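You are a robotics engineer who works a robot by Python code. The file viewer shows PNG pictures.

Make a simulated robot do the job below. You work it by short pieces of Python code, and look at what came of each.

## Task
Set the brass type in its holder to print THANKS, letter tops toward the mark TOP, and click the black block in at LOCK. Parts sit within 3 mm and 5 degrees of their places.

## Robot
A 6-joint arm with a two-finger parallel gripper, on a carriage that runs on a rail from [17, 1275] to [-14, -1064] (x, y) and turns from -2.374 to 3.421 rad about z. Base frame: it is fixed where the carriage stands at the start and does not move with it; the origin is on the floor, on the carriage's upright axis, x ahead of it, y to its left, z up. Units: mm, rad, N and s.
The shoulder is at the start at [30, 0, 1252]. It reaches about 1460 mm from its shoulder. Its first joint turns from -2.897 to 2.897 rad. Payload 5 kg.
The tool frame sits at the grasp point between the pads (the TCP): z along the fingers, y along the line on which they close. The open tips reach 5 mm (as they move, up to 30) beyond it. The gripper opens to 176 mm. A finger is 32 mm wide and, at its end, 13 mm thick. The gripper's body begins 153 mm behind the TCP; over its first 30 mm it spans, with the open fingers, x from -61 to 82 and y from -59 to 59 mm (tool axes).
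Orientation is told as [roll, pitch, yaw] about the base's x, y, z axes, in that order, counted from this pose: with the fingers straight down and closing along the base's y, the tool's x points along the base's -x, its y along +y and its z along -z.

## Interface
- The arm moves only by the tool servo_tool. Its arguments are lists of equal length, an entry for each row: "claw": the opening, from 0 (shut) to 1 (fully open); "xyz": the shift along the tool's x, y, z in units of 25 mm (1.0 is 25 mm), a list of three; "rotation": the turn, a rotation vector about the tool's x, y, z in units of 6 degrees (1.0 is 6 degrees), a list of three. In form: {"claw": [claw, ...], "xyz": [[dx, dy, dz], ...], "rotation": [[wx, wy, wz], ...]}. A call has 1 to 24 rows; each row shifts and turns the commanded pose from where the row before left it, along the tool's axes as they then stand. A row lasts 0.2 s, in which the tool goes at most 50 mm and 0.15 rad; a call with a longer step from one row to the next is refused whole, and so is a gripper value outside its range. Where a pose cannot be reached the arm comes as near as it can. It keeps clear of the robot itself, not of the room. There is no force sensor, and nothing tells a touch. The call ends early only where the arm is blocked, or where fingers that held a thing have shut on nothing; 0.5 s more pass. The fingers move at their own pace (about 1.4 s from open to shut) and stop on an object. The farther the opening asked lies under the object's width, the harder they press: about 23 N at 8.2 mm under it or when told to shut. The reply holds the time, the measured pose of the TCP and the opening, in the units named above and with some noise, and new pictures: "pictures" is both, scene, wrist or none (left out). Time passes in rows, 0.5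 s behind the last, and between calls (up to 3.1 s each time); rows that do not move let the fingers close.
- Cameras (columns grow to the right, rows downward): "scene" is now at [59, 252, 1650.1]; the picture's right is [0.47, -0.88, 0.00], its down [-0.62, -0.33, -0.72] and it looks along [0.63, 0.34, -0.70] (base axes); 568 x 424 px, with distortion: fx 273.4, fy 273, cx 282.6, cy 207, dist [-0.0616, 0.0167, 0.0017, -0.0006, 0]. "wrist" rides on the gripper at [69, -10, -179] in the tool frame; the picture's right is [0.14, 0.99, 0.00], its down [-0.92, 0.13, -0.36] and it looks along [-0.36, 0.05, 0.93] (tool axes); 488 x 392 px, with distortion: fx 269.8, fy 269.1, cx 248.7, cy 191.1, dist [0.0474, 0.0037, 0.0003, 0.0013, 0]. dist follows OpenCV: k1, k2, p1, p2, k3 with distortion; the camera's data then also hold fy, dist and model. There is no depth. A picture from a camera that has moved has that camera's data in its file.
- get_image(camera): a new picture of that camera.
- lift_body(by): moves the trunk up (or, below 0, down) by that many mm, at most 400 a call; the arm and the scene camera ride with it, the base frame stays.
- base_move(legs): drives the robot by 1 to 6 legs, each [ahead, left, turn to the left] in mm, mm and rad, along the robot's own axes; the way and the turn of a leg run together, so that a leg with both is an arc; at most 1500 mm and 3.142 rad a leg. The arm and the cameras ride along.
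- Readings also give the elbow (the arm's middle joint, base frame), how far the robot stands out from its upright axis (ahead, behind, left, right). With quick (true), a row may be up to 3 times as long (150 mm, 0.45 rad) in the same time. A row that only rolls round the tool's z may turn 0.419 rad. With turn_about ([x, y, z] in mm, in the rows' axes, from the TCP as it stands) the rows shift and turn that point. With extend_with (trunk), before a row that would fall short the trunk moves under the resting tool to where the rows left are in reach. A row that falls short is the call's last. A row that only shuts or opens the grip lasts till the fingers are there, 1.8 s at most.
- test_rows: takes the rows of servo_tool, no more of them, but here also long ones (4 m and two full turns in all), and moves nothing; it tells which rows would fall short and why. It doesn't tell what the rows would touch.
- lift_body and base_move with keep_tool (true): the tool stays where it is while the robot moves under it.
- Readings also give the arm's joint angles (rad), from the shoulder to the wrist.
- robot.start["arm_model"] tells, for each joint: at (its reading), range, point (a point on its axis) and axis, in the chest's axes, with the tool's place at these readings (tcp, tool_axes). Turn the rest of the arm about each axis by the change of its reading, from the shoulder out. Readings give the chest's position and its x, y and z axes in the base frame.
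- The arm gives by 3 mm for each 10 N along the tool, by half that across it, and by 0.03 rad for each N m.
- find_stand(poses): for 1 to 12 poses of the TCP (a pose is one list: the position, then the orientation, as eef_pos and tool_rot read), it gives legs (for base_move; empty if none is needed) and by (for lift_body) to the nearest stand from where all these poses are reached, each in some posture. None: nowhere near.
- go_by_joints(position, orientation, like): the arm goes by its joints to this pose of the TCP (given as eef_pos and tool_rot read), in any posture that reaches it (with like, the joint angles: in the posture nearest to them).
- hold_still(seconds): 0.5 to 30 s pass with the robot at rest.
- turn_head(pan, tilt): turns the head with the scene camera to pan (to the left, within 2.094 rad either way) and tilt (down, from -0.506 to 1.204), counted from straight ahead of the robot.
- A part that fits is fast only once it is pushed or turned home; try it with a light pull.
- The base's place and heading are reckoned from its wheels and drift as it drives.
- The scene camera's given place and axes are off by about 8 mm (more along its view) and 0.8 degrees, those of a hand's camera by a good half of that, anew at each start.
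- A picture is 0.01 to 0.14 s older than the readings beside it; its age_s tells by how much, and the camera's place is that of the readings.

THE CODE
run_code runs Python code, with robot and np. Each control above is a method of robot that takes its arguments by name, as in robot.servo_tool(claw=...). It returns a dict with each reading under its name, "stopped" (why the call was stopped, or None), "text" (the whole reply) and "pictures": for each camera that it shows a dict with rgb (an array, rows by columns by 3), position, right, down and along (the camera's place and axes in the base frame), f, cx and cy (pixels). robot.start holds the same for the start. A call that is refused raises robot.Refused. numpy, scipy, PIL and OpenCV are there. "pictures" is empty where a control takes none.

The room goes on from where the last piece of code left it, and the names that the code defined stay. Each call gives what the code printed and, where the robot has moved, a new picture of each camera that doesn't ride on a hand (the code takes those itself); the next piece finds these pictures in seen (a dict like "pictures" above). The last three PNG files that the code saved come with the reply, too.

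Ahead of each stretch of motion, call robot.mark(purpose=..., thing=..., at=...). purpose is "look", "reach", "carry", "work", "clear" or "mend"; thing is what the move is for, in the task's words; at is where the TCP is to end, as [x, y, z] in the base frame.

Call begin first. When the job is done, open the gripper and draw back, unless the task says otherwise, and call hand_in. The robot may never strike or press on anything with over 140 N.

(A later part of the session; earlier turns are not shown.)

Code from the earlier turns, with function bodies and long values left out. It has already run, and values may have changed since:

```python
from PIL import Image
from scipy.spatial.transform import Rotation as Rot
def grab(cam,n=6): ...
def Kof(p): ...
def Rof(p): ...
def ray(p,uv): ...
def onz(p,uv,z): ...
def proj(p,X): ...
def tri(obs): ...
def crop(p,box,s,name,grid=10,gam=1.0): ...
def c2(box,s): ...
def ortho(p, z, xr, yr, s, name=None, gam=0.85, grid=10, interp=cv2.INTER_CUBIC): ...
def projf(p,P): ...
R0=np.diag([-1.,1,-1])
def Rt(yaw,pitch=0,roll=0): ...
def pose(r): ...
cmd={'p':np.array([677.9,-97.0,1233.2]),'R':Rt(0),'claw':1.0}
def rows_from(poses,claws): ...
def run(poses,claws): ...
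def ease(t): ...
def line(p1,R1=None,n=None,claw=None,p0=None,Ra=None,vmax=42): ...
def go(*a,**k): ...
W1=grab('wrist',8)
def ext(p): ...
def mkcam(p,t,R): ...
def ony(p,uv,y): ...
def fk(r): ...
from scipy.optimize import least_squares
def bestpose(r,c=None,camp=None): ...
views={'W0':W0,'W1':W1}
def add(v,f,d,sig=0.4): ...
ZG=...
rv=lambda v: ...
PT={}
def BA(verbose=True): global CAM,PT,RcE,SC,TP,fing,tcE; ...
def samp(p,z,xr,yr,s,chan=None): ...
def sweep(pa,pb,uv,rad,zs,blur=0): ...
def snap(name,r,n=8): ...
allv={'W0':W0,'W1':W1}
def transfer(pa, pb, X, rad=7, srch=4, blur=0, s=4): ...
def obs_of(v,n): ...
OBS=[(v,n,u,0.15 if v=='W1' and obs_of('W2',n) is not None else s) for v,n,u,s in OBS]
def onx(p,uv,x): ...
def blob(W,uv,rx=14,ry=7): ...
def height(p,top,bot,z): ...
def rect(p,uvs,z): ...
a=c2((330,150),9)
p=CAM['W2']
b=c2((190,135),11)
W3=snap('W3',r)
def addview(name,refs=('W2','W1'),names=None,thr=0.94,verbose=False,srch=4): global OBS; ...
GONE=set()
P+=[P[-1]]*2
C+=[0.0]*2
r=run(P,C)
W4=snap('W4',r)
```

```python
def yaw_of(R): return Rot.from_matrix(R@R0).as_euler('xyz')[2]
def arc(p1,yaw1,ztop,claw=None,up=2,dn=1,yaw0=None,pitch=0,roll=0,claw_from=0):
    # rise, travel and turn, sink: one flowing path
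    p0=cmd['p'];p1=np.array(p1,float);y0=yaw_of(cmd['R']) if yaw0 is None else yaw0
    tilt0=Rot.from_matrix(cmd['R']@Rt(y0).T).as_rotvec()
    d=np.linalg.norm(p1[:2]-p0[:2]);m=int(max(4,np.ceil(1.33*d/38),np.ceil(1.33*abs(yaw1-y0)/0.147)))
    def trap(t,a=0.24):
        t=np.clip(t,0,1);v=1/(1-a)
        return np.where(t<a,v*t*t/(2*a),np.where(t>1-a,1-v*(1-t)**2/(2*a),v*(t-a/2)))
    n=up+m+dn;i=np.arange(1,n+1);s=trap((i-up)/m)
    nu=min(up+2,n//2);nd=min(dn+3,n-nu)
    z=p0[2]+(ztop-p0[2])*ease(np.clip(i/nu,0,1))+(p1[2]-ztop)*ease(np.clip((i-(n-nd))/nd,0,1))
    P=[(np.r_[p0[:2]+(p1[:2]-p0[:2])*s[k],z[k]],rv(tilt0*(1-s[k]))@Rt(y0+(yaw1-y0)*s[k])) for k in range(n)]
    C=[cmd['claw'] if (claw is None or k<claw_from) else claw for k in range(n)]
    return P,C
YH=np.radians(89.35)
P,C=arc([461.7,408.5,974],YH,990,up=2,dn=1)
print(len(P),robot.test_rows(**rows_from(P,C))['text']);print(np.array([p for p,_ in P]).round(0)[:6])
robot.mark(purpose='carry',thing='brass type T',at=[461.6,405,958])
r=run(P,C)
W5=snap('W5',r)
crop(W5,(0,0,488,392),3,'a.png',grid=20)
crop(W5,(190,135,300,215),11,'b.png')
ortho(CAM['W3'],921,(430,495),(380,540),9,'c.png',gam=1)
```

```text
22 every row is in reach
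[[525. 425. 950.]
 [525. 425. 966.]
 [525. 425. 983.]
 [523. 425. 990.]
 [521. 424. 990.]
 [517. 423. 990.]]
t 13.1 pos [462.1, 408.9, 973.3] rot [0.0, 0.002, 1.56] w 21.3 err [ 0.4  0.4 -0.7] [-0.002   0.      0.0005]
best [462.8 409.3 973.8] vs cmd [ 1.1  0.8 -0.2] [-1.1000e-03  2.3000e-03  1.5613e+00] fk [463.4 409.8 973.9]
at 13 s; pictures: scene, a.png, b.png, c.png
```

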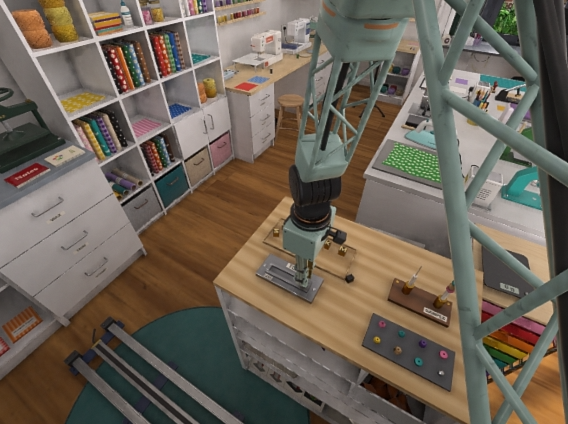

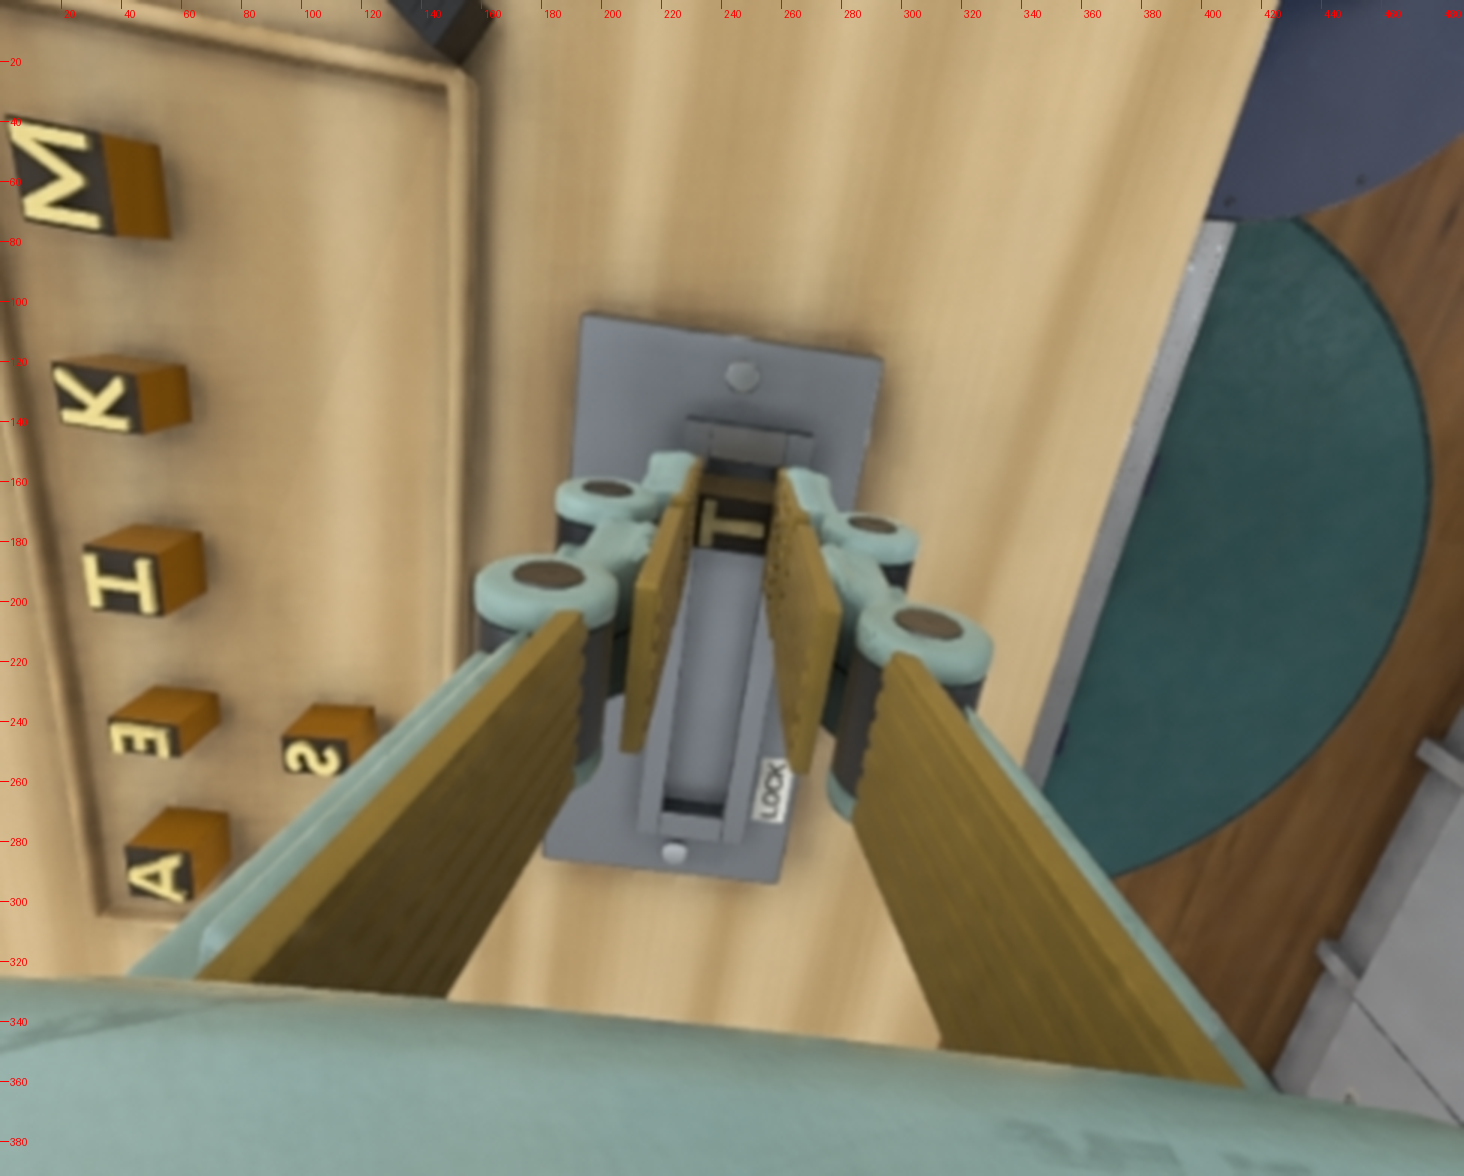

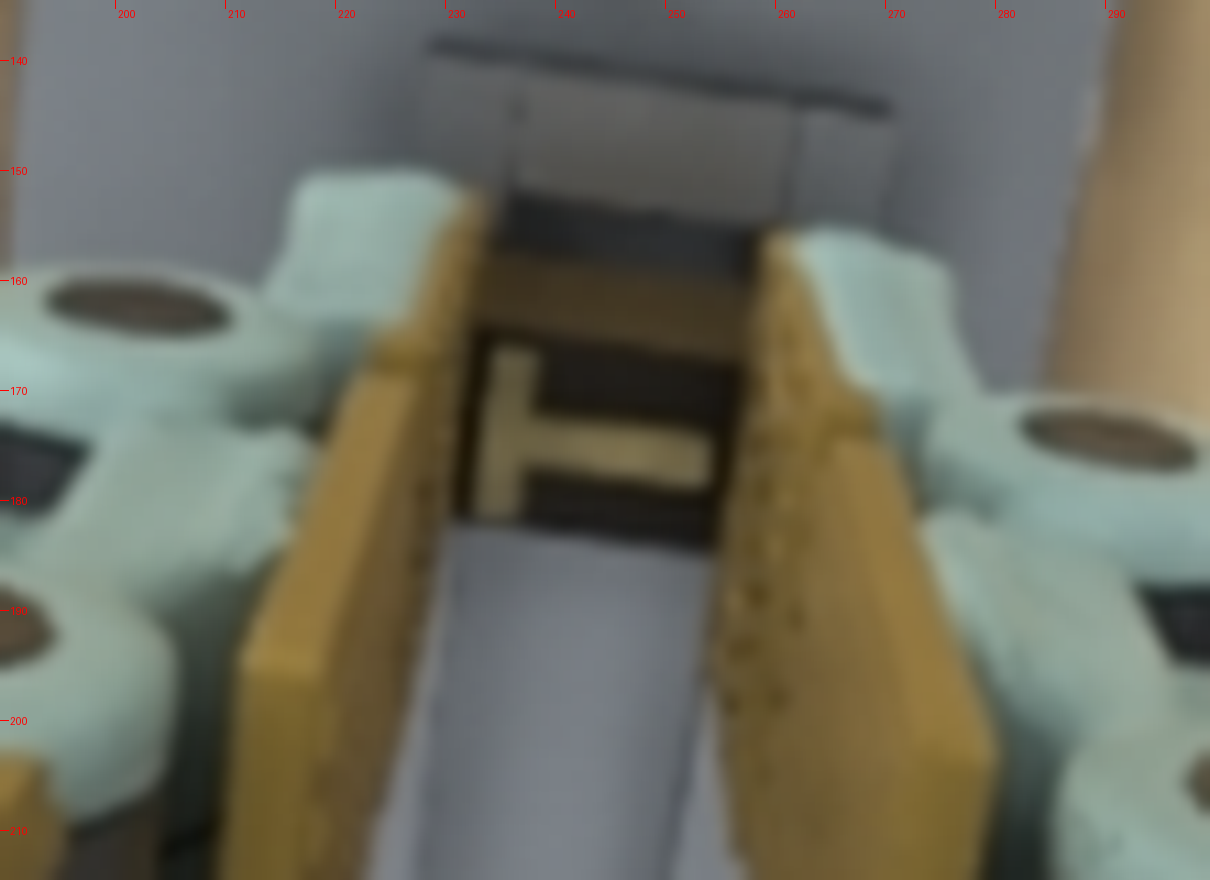

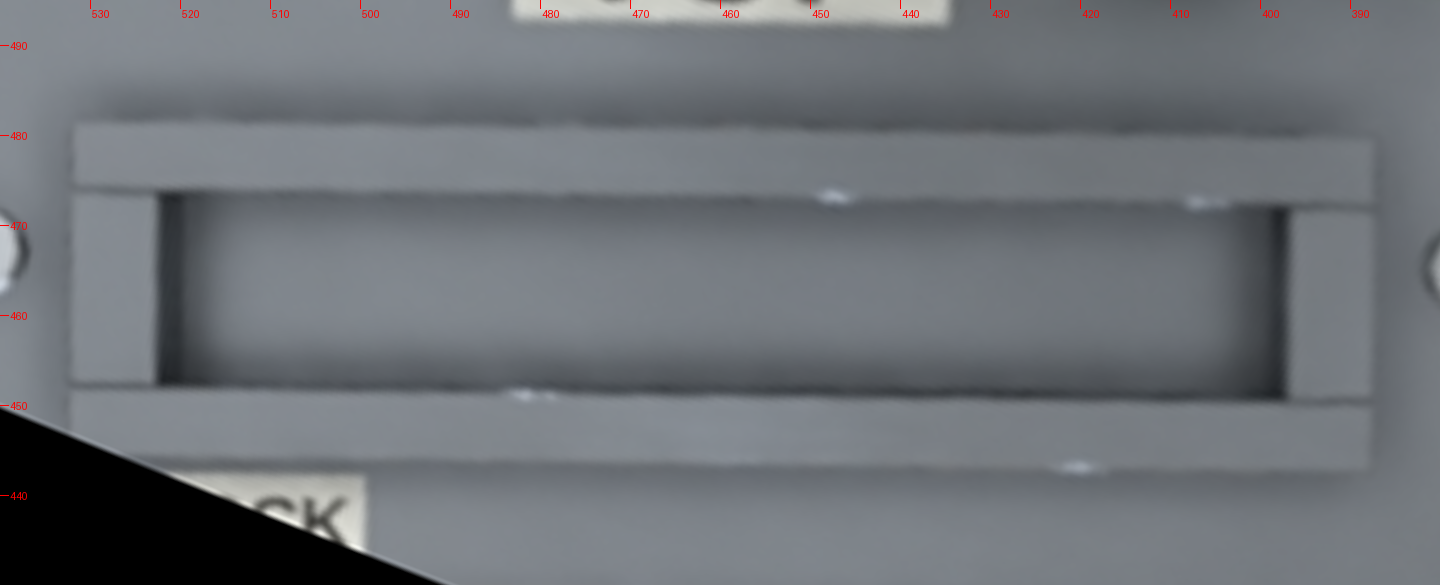

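```python
# K letter point from W2
PT['LK']=onz(CAM['W2'],(263.5,271.5),926);OBS.append(('W2','LK',np.array([263.5,271.5]),0.15))
PT['LOCK']=onz(CAM['W1'],(314.5,26),913.2);OBS.append(('W1','LOCK',np.array([314.5,26]),0.15));ZG['plate'].append('LOCK')
addview('W5',verbose=True,thr=0.9)
crop(W5,(170,90,310,170),9,'a.png',gam=0.9);crop(W5,(165,220,285,305),11,'b.png')
```

```text
LA 0.981 [-0.03405109  0.96521338]
LE 0.92 [-0.02500182  0.61500414]
LM 0.965 [-0.10571694  0.95423433]
LN 0 None
LS 0.945 [0.24718703 1.086774  ]
TOP 0.131 [ 0.0928462  -1.97003805]
inFL 0.953 [-0.42344619  1.52408934]
inFR 0.85 [-0.33781412  2.04289134]
inNL 0.957 [0.2439505  1.74654573]
inNR 0.752 [0.90225997 1.83241265]
lockFL 0.905 [-0.15449041  2.25880715]
lockFR 0.939 [-0.36252713  2.08014563]
lockNL 0.958 [-0.25434676  2.20687557]
lockNR 0.83 [0.55712478 2.47220658]
outFL 0.947 [-0.23107964  2.60060914]
outFR 0.604 [-0.91242772  1.32515282]
outNL 0.886 [-0.1998202   3.06281407]
outNR 0.721 [-0.23036375  1.31696587]
plFL 0.772 [-1.93831206  0.70045469]
plNR 0.848 [0.28573306 0.99916694]
scL 0.953 [0.03390619 1.60875919]
scR 0.788 [-0.26757495  1.24134174]
topFL 0 None
topFR 0 None
topNL 0 None
topNR 0 None
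LK 0.976 [-0.07006208  1.4072764 ]
LOCK 0.948 [-0.27381539  2.11101326]
matched 13
at 13 s; pictures: a.png, b.png
```

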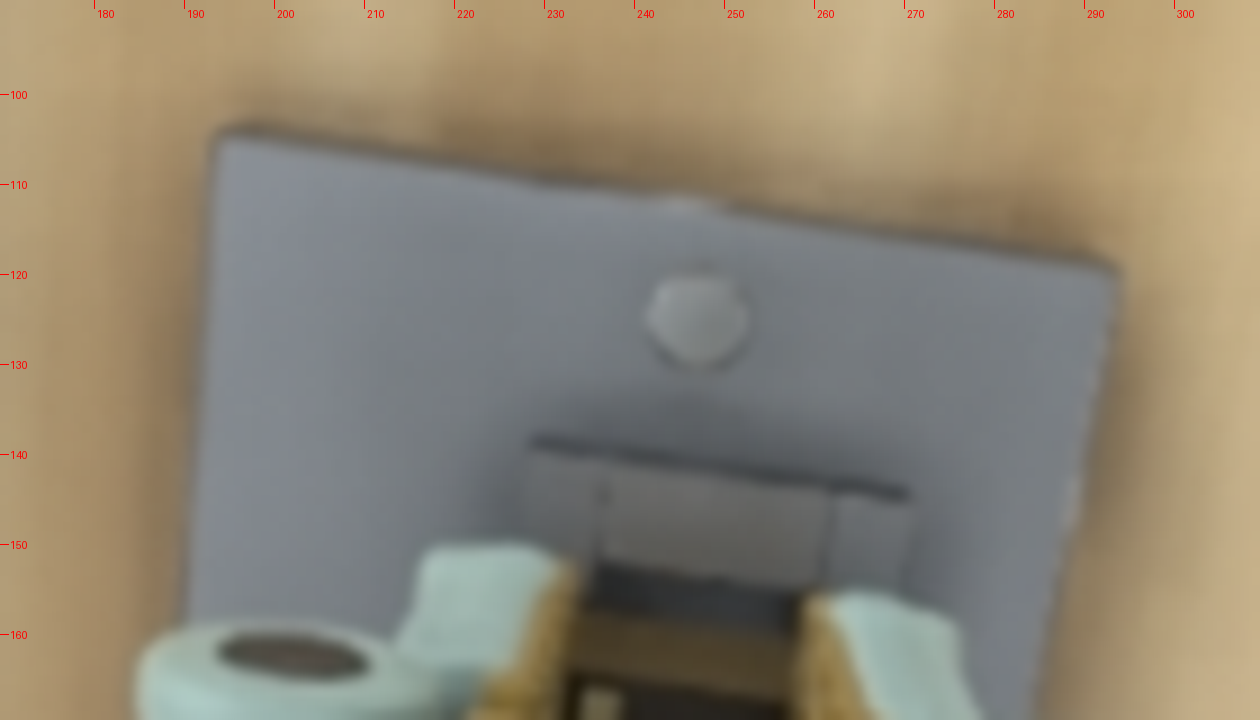

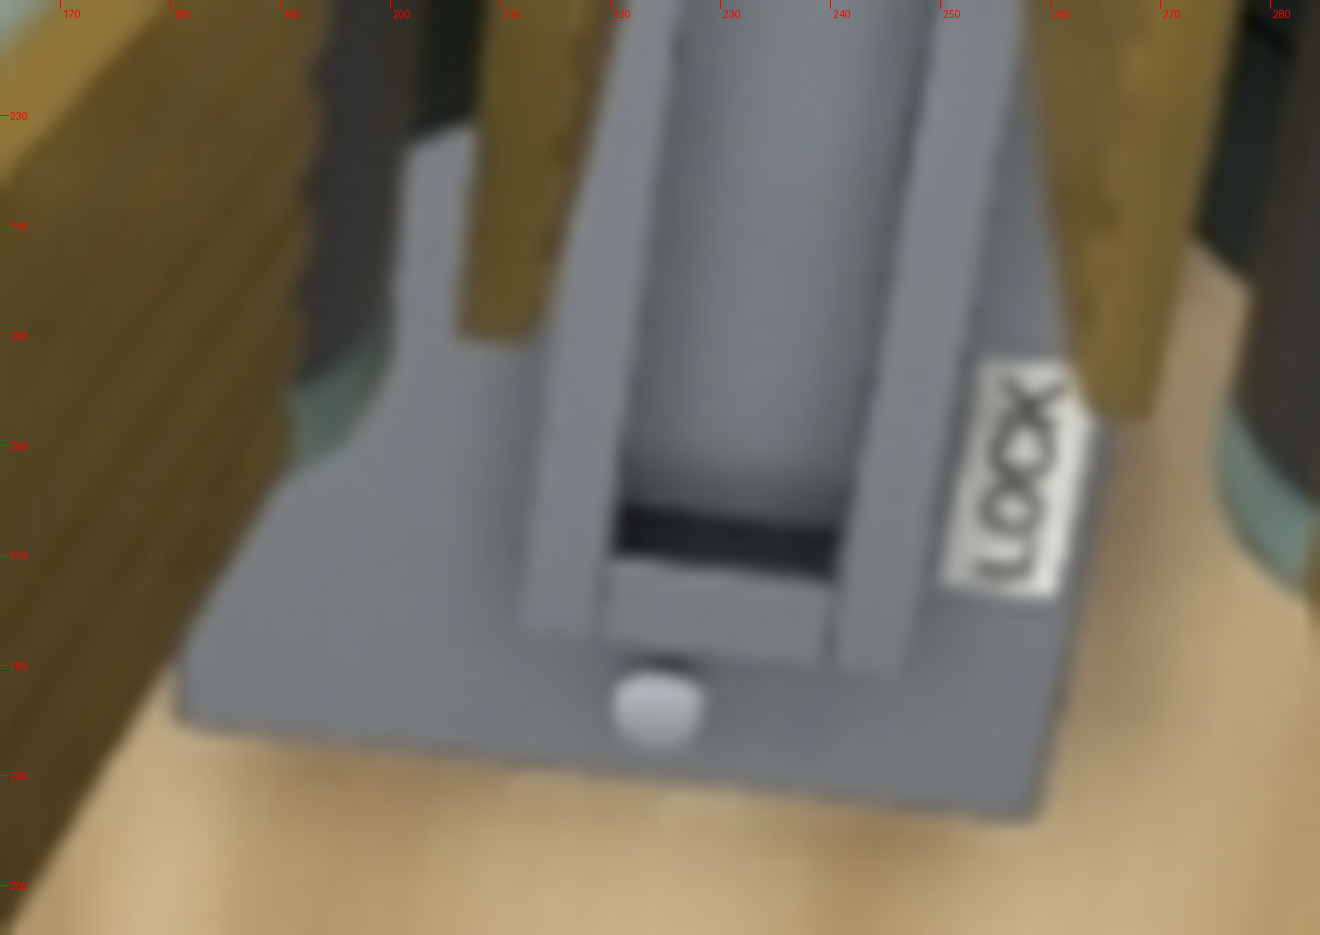

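```python
OBS=[o for o in OBS if not(o[0]=='W5' and o[1] in('inFL','inNL','outFL','scL','lockFL','lockNL'))]
add('W5',c2((170,90),9),{'scR':(697,321),'plNR':(1124,268),'plFR':(213,132),'inFR':(596,561),'outFR':(527,447),'outNR':(912,501)},0.3)
add('W5',c2((165,220),11),{'inFL':(609,556),'inNL':(837,583),'outFL':(521,632),'outNL':(907,676),'scL':(657,712),'plFL':(177,723),'plNL':(1038,824),'lockFL':(941,586),'lockNL':(1056,599)},0.25)
BA();print(TP['W5'][0])
CT=mkcam(W1,tcE,RcE)
b=c2((190,135),11)
for z in (24,25): rect(CT,[b(474,327),b(745,365),b(716,552),b(450,521)],z)
print('bottom edge',onz(CT,b(620,266),45).round(1),'top edge',onz(CT,b(610,346),24.4).round(1))
a=c2((165,220),11);print('wall h',height(CAM['W5'],a(723,570),a(730,514),PT['inFL'][2]))
ortho(CAM['W5'],PT['inFL'][2],(430,495),(380,540),9,'c.png',gam=0.8)
ortho(CAM['W5'],925,(600,670),(325,485),9,'b.png')
```

```text
cost 68.00427052342535 281
[-4.7  4.  -0.8 -5.   4.3 -1.7  4.2  9.  -6.2 -2.9 -1.5 14.9 15.6  4.9
 29.5]
[0.3 0.3 0.6 1.1 1.1 1.4 2.7 3.  2.6 2.8 3.7 2.2 0.2 0.5 0.9]
W0 [-0.1  0.   0.1  0.3  0.1  0.4]
W1 [0.3 0.5 0.1 0.4 0.1 0.2]
W2 [-0.2  0.2  0.1 -0.4 -0.1  0.3]
W3 [ 0.1 -0.1  0.1  0.3  0.4 -1. ]
W4 [-0.1 -0.1  0.3 -0.  -0.1 -0.5]
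W5 [-0.1 -0.6 -1.   0.3 -0.3  0.4]
LA [637.4 564.4 926.4] [0.7 0.6 1. ]
LE [637.  510.7 926.4] [0.7 0.5 1. ]
LK [636.2 403.8 926.4] [0.6 0.4 1. ]
LM [635.7 349.2 926.4] [0.6 0.4 1. ]
LN [597.8 579.4 926.4] [0.6 0.6 1. ]
LOCK [435.6 515.1 913. ] [0.4 0.5 1.1]
LS [585.8 511.6 926.4] [0.5 0.5 1. ]
LT [525.2 424.9 920. ] [0.5 0.4 1.7]
TOP [502.  459.6 913. ] [0.3 0.4 1.1]
cardFL [779.4 570.4 896.9] [1.5 0.8 1.4]
cardNL [718.8 574.  896.9] [1.2 0.8 1.4]
carddot [749.1 562.2 896.9] [1.4 0.8 1.4]
dotL [610.6 162.  911.5] [0.8 1.  1.8]
dotR [607.9  13.  911.5] [0.8 0.9 2. ]
inFL [473.4 522.5 921.4] [0.4 0.5 1. ]
inFR [471.6 397.1 921.4] [0.3 0.4 1. ]
inNL [452.4 523.  921.4] [0.4 0.5 1. ]
inNR [450.7 397.8 921.4] [0.3 0.4 1. ]
lockFL [441.3 528.2 913. ] [0.4 0.5 1.1]
lockFR [440.9 501.9 913. ] [0.4 0.5 1.1]
lockNL [430.2 528.3 913. ] [0.5 0.6 1.1]
lockNR [429.6 501.9 913. ] [0.4 0.5 1.1]
matFL [481.9 198.5 905. ] [0.4 0.7 0.9]
outFL [480.7 531.3 921.4] [0.4 0.5 1. ]
outFR [479.3 388.5 921.3] [0.3 0.4 1. ]
outNL [444.9 532.3 921.4] [0.4 0.5 1. ]
outNR [442.9 388.  921.4] [0.3 0.4 1. ]
pink [456.5 170.3 914.4] [0.6 1.2 1.5]
plFL [514.  554.5 913. ] [0.4 0.6 1.1]
plFR [511.9 363.7 913. ] [0.4 0.4 1.1]
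plNL [428.  555.5 913. ] [0.5 0.7 1.1]
plNR [425.  364.7 913. ] [0.4 0.5 1.1]
sbNL [543.  174.1 910.4] [0.5 0.6 0.9]
scL [467.  545.2 915.2] [0.4 0.6 1.1]
scR [465.  374.2 915.2] [0.3 0.4 1.1]
slabFL [565.3  74.2 910.5] [0.6 0.9 0.9]
slabFR [564.5  11.6 910.5] [0.8 0.9 0.9]
slabNL [548.7  75.1 910.6] [0.7 0.8 0.9]
slabNR [547.5  11.9 910.5] [0.8 0.9 0.9]
tcL [803.8 654.5 895.6] [2.  1.4 1.6]
tcR [793.2 -85.7 895.6] [1.2 1.1 1.6]
tip [ 590.3  132.5 1043.5] [0.6 1.  1.4]
topFL [511.4 484.4 913. ] [0.4 0.4 1.1]
topFR [510.3 434.  913. ] [0.3 0.3 1.1]
topNL [494.  484.8 913. ] [0.4 0.4 1.1]
topNR [492.7 434.3 913. ] [0.3 0.3 1.1]
[462.70541074 408.67737658 972.81558532]
c [ 0.  -0.1] e1 19.5 @89.6  e2 14.5 @179.8
c [-0.3 -0.1] e1 19.6 @89.6  e2 14.6 @179.8
bottom edge [ 7.9  0.4 45. ] top edge [ 7.1 -0.1 24.4]
wall h 8.5
at 13 s; pictures: c.png, b.png
```

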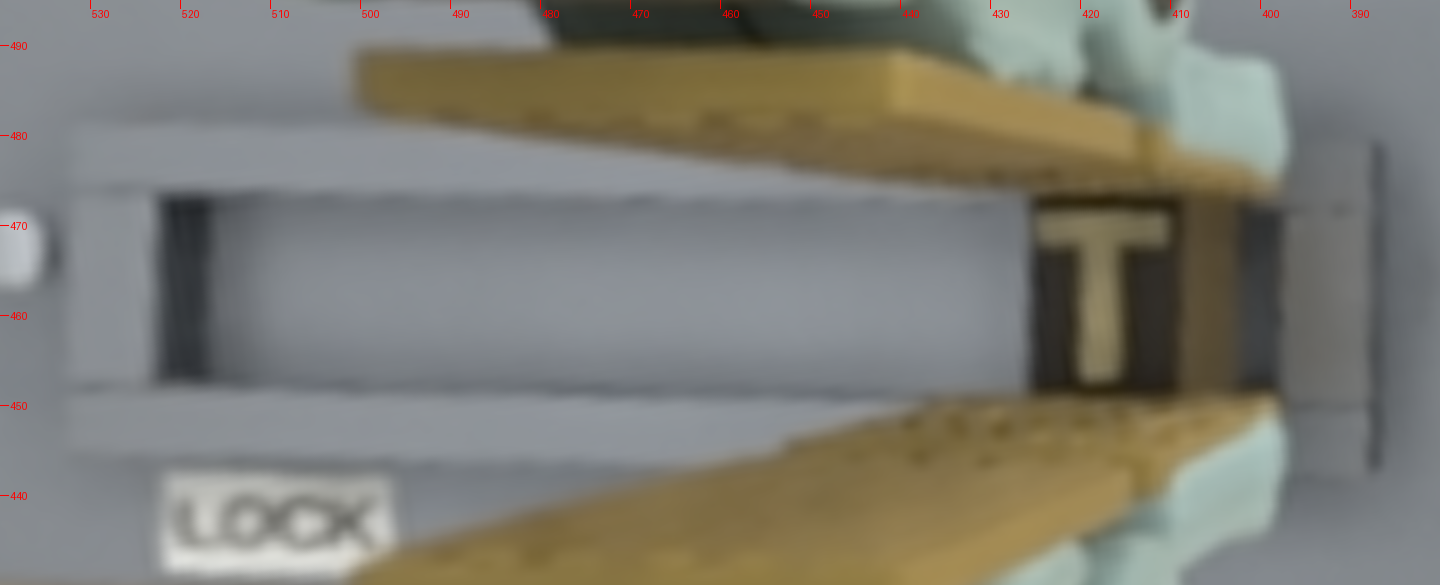

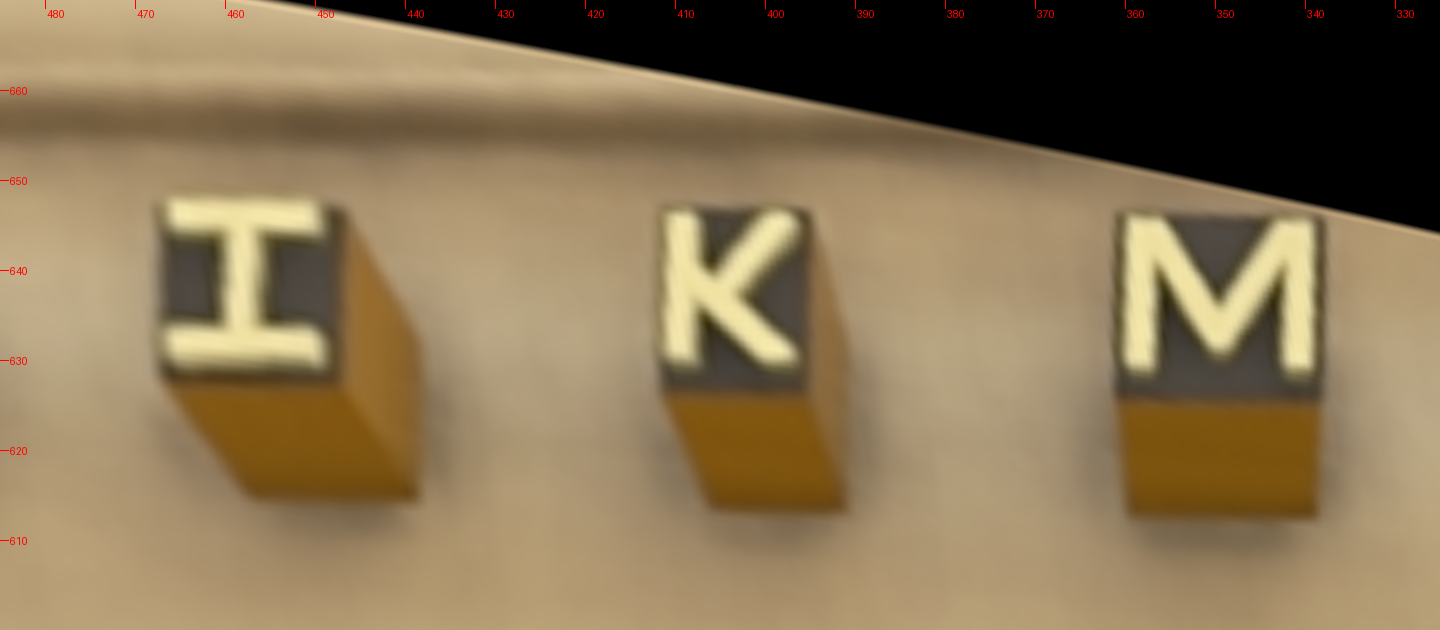

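```python
REFN=['scR','plNR','plFR','plFL','plNL','scL','inFL','inNL','LM','LE','lockNL','lockFL','outFR','outNR','outFL','outNL','LK','LA']
REF=[(CAM['W5'],n,onz(CAM['W5'],obs_of('W5',n),PT[n][2])) for n in REFN]
def locate(name,refs=None,thr=0.9,srch=4,verbose=False):
    W=allv[name];p0,R0_=W['pose'];cam=mkcam(W,p0+R0_@tcE,R0_@RcE);M=[]
    for rc,n,X in (refs or REF):
        if n in GONE: continue
        q=projf(cam,X)[0]
        if not(6<q[0]<482 and 6<q[1]<330): continue
        u,nc,sh=transfer(rc,cam,X,rad=7 if n[0] in 'LsT' else 5,srch=srch)
        if verbose: print(n,round(nc,3),sh)
        if nc>thr: M.append((n,X,u,0.15 if nc>0.97 else 0.35))
    X=np.array([m[1] for m in M]);U=np.array([m[2] for m in M]);sg=np.array([m[3] for m in M])[:,None]
    def cm(x): p=p0+x[:3];R=rv(x[3:]/1000)@R0_;return p,R,mkcam(W,p+R@tcE,R@RcE)
    s=least_squares(lambda x:np.r_[x[:3]/0.7,x[3:]/1.0,((projf(cm(x)[2],X)-U)/sg).ravel()],np.zeros(6),loss='soft_l1')
    p,R,CAM[name]=cm(s.x);TP[name]=(p,R)
    print('located',len(M),'rms',np.sqrt(np.mean((projf(CAM[name],X)-U)**2)).round(2),'tcp',p.round(2),'vs cmd',(p-W['cmd']['p']).round(2),'rpy deg',Rot.from_matrix(R@R0).as_euler('xyz',degrees=True).round(2))
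    return p,R
def slotx(y): return 461.15+0.014*(y-397.4)
YH=np.radians(89.2)
r=go([460.4,407,970],Rt(YH),n=2)
snap('W6',r);p,R=locate('W6');q=p+R@[0,0,45];print(q,q[0]-slotx(q[1]))
ortho(CAM['W6'],921.4,(430,495),(380,460),14,'c.png',gam=0.7)
```

```text
t 14.0 pos [460.9, 407.2, 969.0] rot [0.0, 0.002, 1.56] w 21.3 err [ 0.5  0.2 -1. ] [-0.002   0.      0.0032]
best [461.3 407.8 969.4] vs cmd [ 0.9  0.8 -0.6] [-4.0000e-04  3.0000e-03  1.5608e+00] fk [461.9 408.4 969. ]
located 18 rms 0.14 tcp [461.65 408.05 968.84] vs cmd [ 1.25  1.05 -1.16] rpy deg [-4.000e-02  1.600e-01  8.944e+01]
[461.67769313 407.93007747 923.83535607] 0.3802720502353054
at 14 s; pictures: scene, c.png
```

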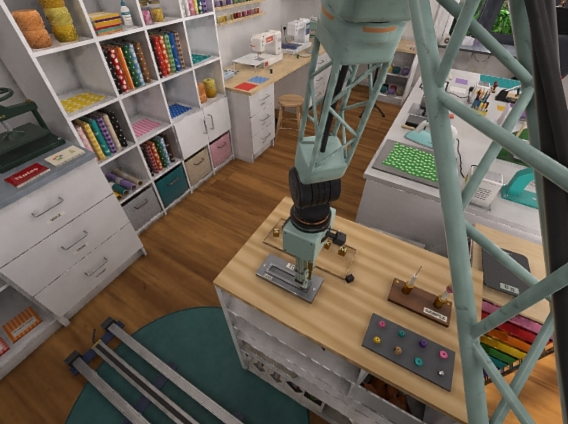

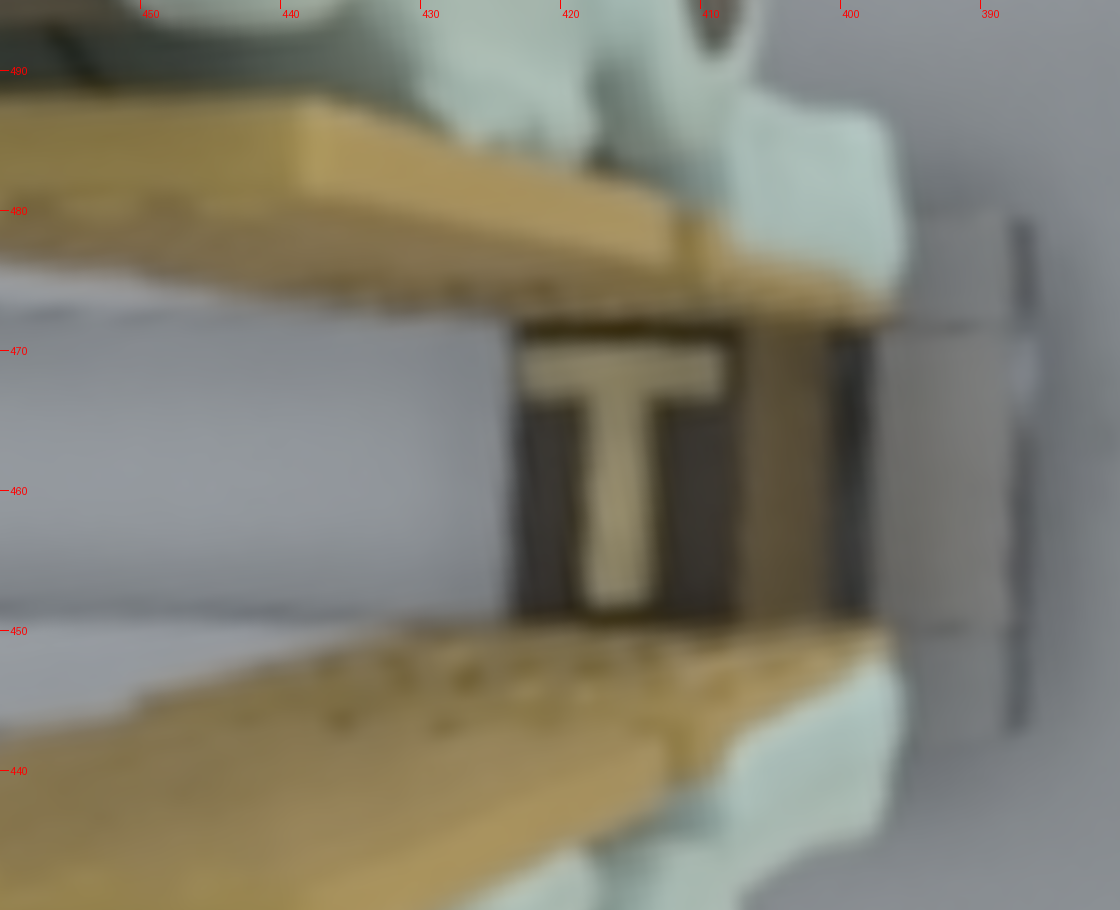

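```python
r=go([460.1,406.2,960.6],n=3)
snap('W7',r);p,R=locate('W7');q=p+R@[0,0,45];print(q,q[0]-slotx(q[1]))
ortho(CAM['W7'],921.4,(430,495),(380,460),14,'c.png',gam=0.7)
def cmp_hand(a,b,box=(215,135,275,205),s=9,name='a.png',gam=0.65):
    ims=[crop(allv[k],box,s,name,gam=gam) for k in (a,b)]
    o=Image.new('RGB',(ims[0].width*2,ims[0].height));o.paste(ims[0],(0,0));o.paste(ims[1],(ims[0].width,0));o.save(name)
cmp_hand('W6','W7')
```

```text
t 14.8 pos [461.5, 406.4, 960.1] rot [-0.002, 0.002, 1.56] w 21.3 err [ 1.4  0.2 -0.5] [-0.002  -0.002   0.0032]
best [461.1 406.3 960.3] vs cmd [ 1.   0.1 -0.3] [-9.0000e-04  3.2000e-03  1.5603e+00] fk [461.2 406.2 960. ]
located 14 rms 0.26 tcp [461.35 406.76 960.12] vs cmd [ 1.25  0.56 -0.48] rpy deg [-6.000e-02  1.700e-01  8.939e+01]
[461.39345457 406.6222866  915.12438429] 0.11434255504292423
at 15 s; pictures: scene, c.png, a.png
```

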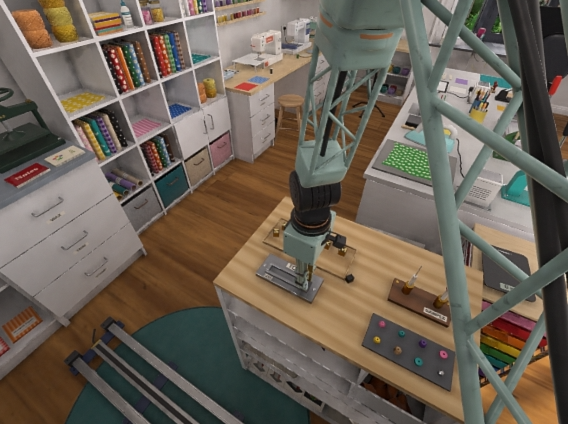

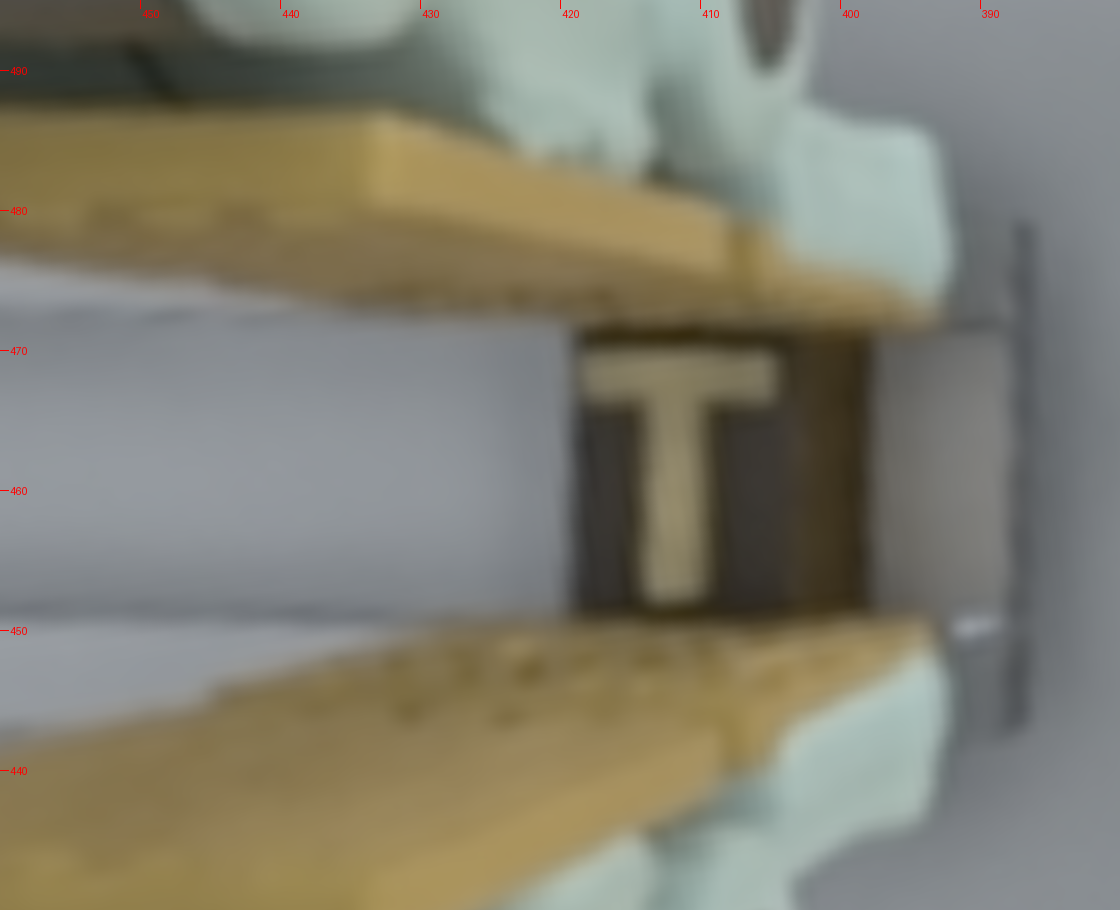

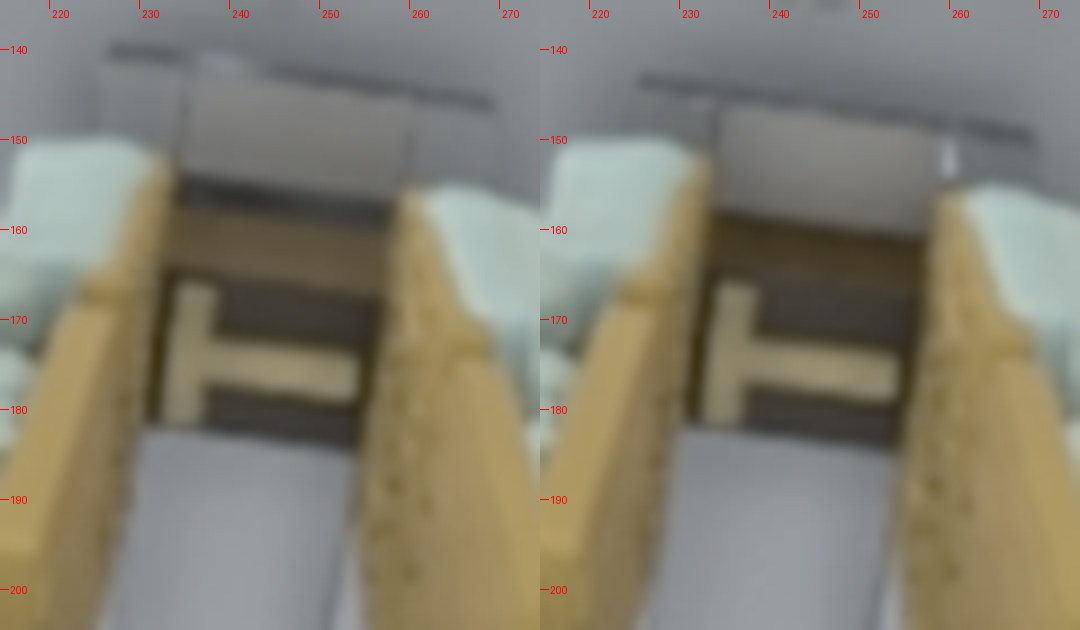

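```python
P,C=line([460.0,404.3,958.3],n=2)
r=run(P,C)
snap('W8',r);p,R=locate('W8');q=p+R@[0,0,45];print(q,q[0]-slotx(q[1]))
cmp_hand('W7','W8')
ortho(CAM['W8'],933.6,(430,495),(380,460),14,'c.png',gam=0.7)
```

```text
t 15.4 pos [461.5, 406.0, 960.0] rot [-0.003, -0.002, 1.563] w 21.3 err [1.5 1.7 1.7] [ 0.002  -0.003   0.0062]
best [460.9 405.8 960. ] vs cmd [0.9 1.5 1.7] [-2.7000e-03 -1.1000e-03  1.5625e+00] fk [460.8 406.3 960.5]
located 14 rms 0.28 tcp [461.45 406.37 960.01] vs cmd [1.45 2.07 1.71] rpy deg [-0.11 -0.14 89.41]
[461.53969793 406.48042711 915.01093481] 0.26257195407401923
at 15 s; pictures: scene, a.png, c.png
```

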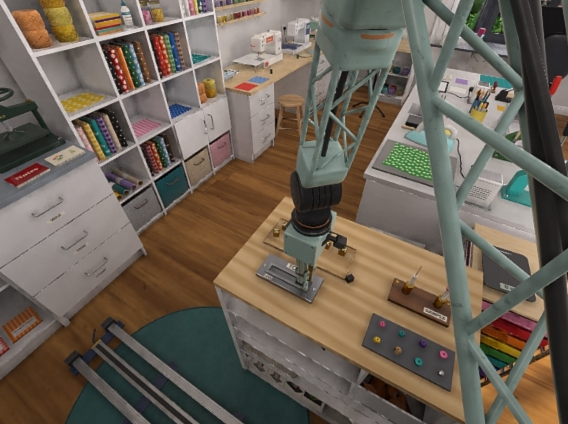

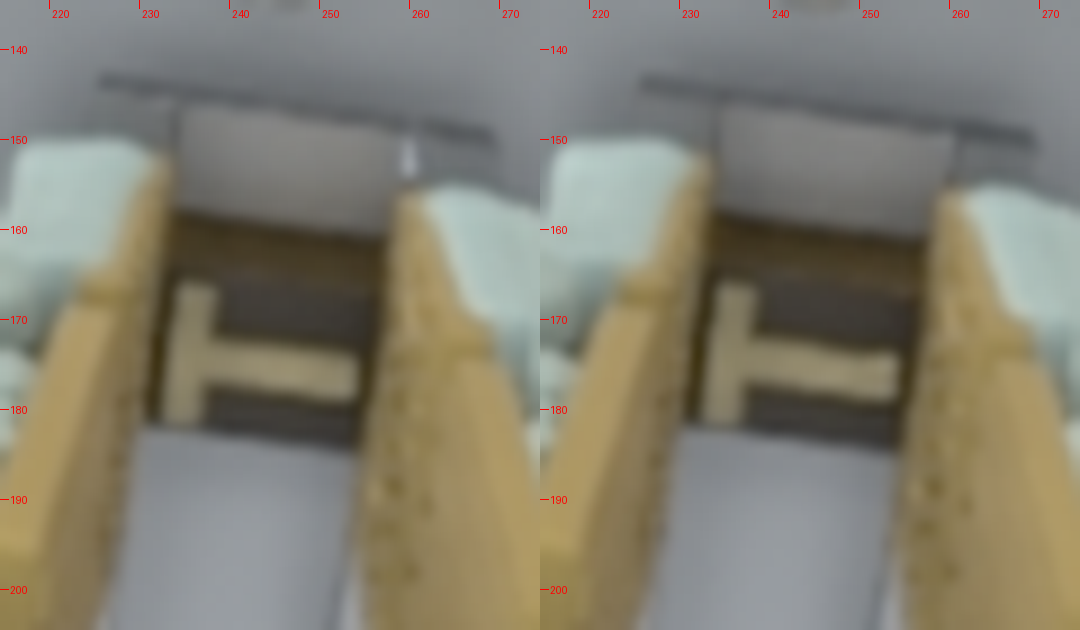

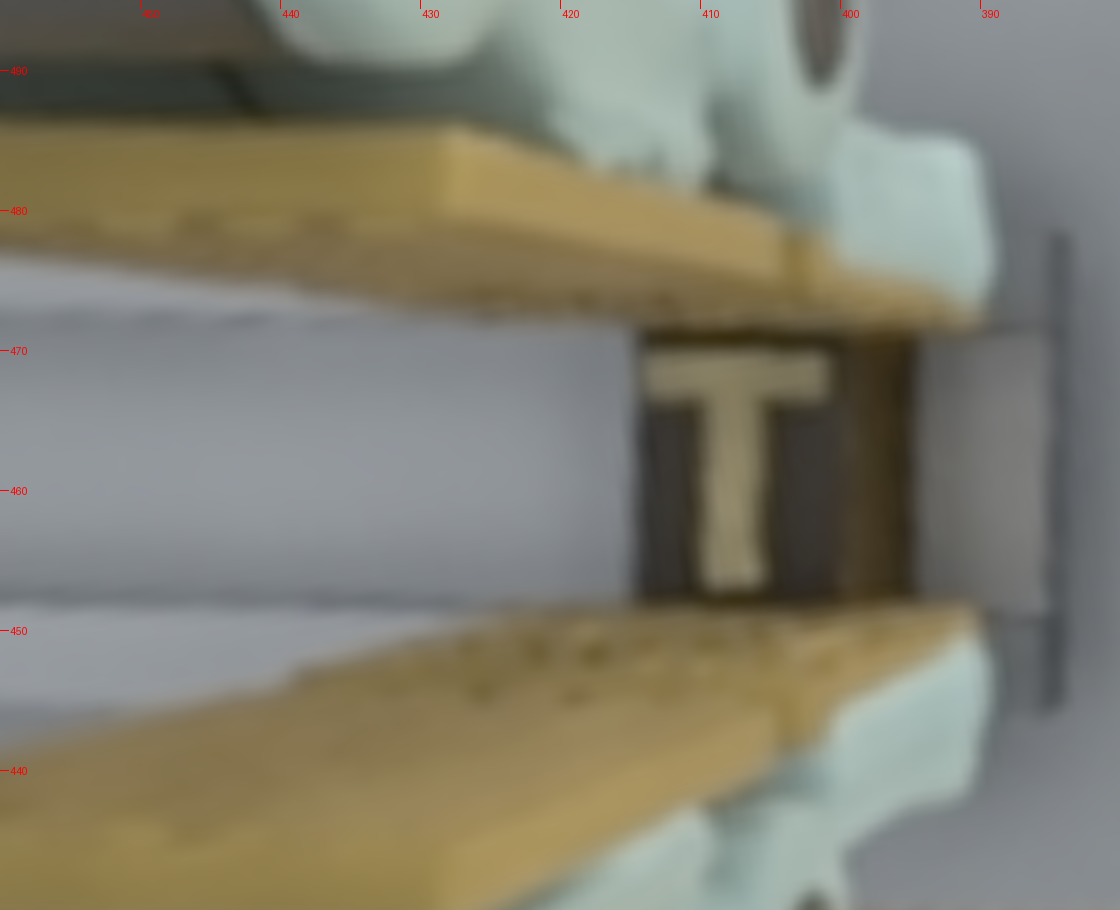

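```python
r=go([460.0,402.9,961.7],n=2)
snap('W9',r);p,R=locate('W9');q=p+R@[0,0,47];print(q,q[0]-slotx(q[1]))
cmp_hand('W8','W9')
ortho(CAM['W9'],p[2]-26.5,(430,495),(380,460),14,'c.png',gam=0.7)
```

```text
t 16.0 pos [460.5, 403.5, 960.3] rot [-0.004, -0.011, 1.555] w 21.3 err [ 0.5  0.6 -1.4] [ 0.0109 -0.0042 -0.0019]
best [461.1 404.1 961.3] vs cmd [ 1.1  1.2 -0.4] [-0.0044 -0.0115  1.5554] fk [461.7 405.  961.4]
located 13 rms 0.13 tcp [461.36 404.53 959.91] vs cmd [ 1.36  1.63 -1.79] rpy deg [-0.25 -0.64 89.03]
[461.57527685 405.05089932 912.91186712] 0.318164261511356
at 16 s; pictures: scene, a.png, c.png
```

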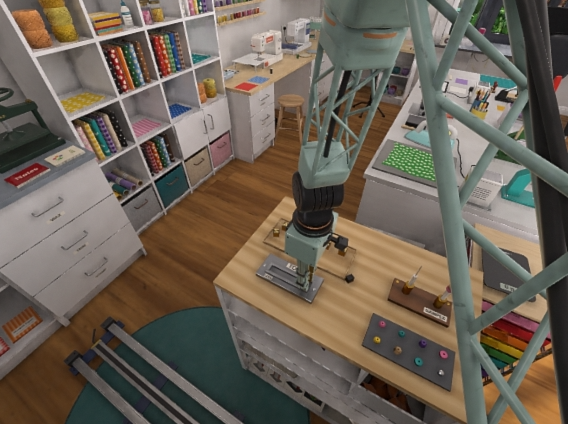

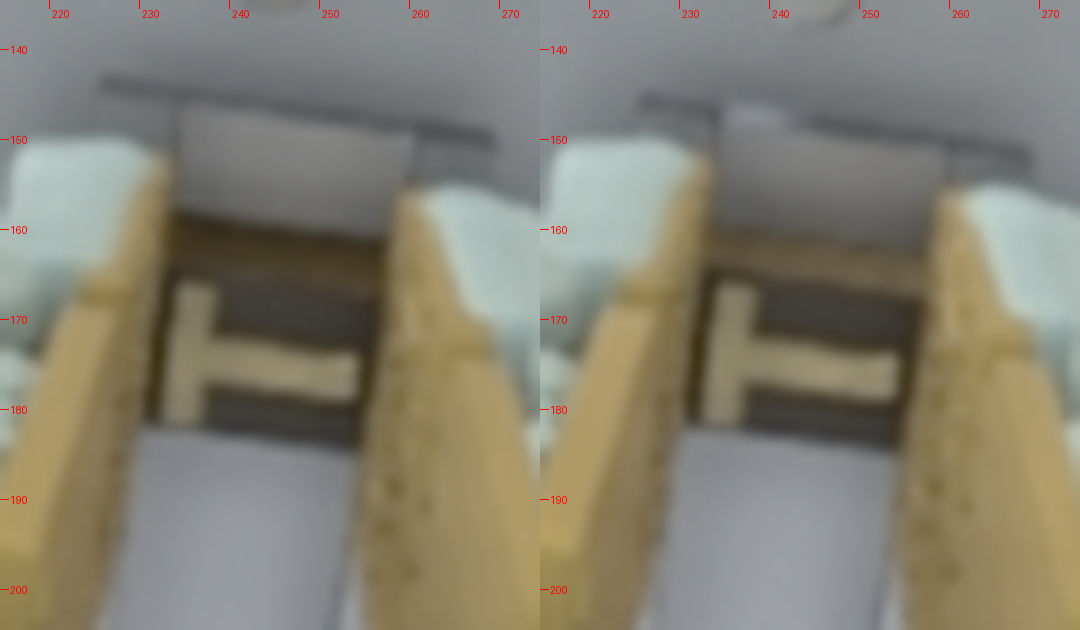

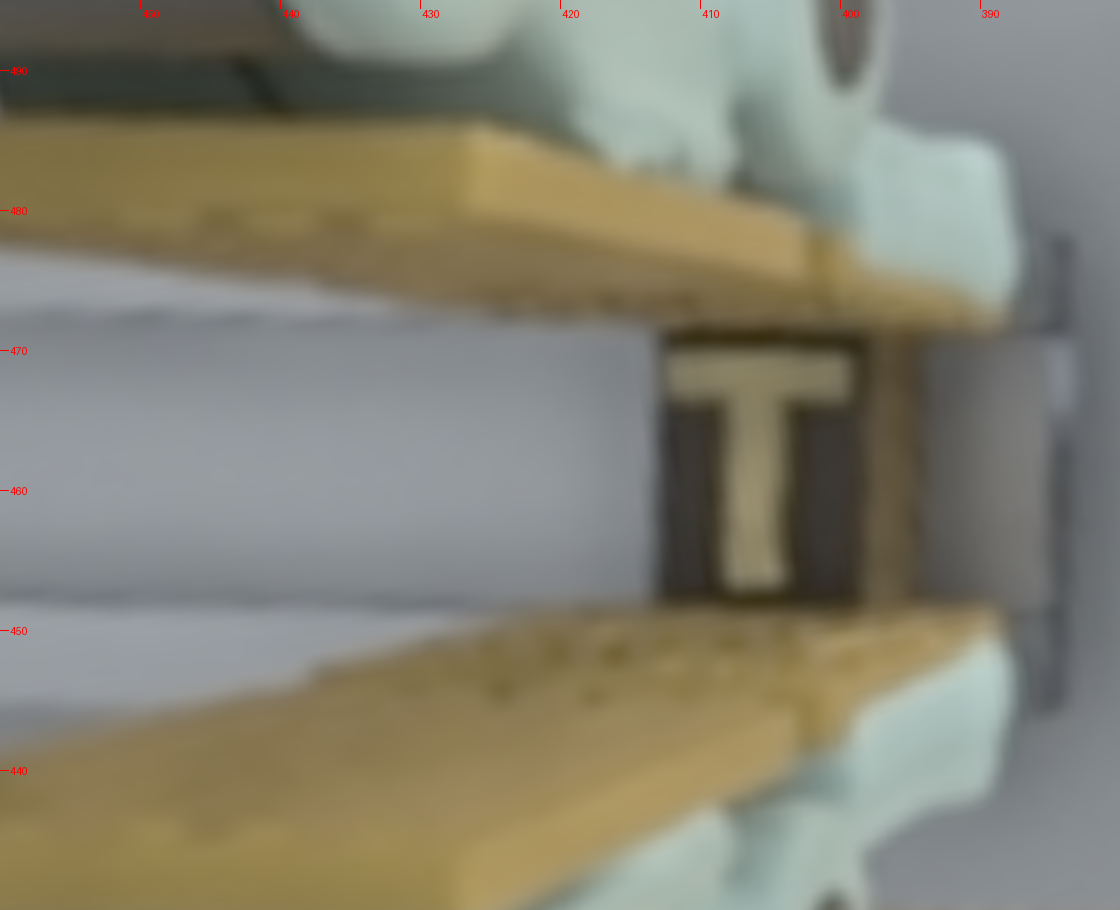

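```python
def grip_pt(c,yaw,w,z,prot=2.5):
    off=15.8+prot-w/2
    return np.r_[np.array(c[:2])-off*Rt(yaw)[:2,0],z]
def release(op=0.2):
    return run([(cmd['p'],cmd['R'])],[op])
robot.mark(purpose='clear',thing='brass type T',at=[460,403,962])
release()
yH=np.radians(-0.8);gH=grip_pt((637.4,457.2),yH,19.3,945)
robot.mark(purpose='reach',thing='brass type H',at=gH.round(1).tolist())
P,C=arc(gH+[0,0,20],yH,988,up=1,dn=0);print(np.array([p for p,_ in P]).round(0)[[0,1,2,3,-3,-2,-1]])
r=run(P,C)
snap('H1',r)
crop(allv['H1'],(0,0,488,392),3,'a.png',grid=20)
ortho(CAM['H1'],925,(600,680),(390,530),9,'b.png')
```

```text
t 16.6 pos [461.2, 403.3, 960.8] rot [0.004, 0.0, 1.554] w 35.2 err [ 1.2  0.4 -0.9] [ 0.0001  0.004  -0.0028]
[[460. 403. 969.]
 [462. 404. 981.]
 [469. 406. 988.]
 [480. 409. 988.]
 [637. 454. 982.]
 [644. 456. 971.]
 [646. 457. 965.]]
t 20.4 pos [646.4, 456.9, 964.2] rot [-0.002, 0.0, -0.011] w 35.2 err [ 0.4 -0.2 -0.8] [-0.002  0.     0.003]
best [646.5 457.4 964.2] vs cmd [ 0.5  0.3 -0.8] [-0.0018  0.0002 -0.0106] fk [646.4 457.8 963.8]
at 20 s; pictures: scene, a.png, b.png
```

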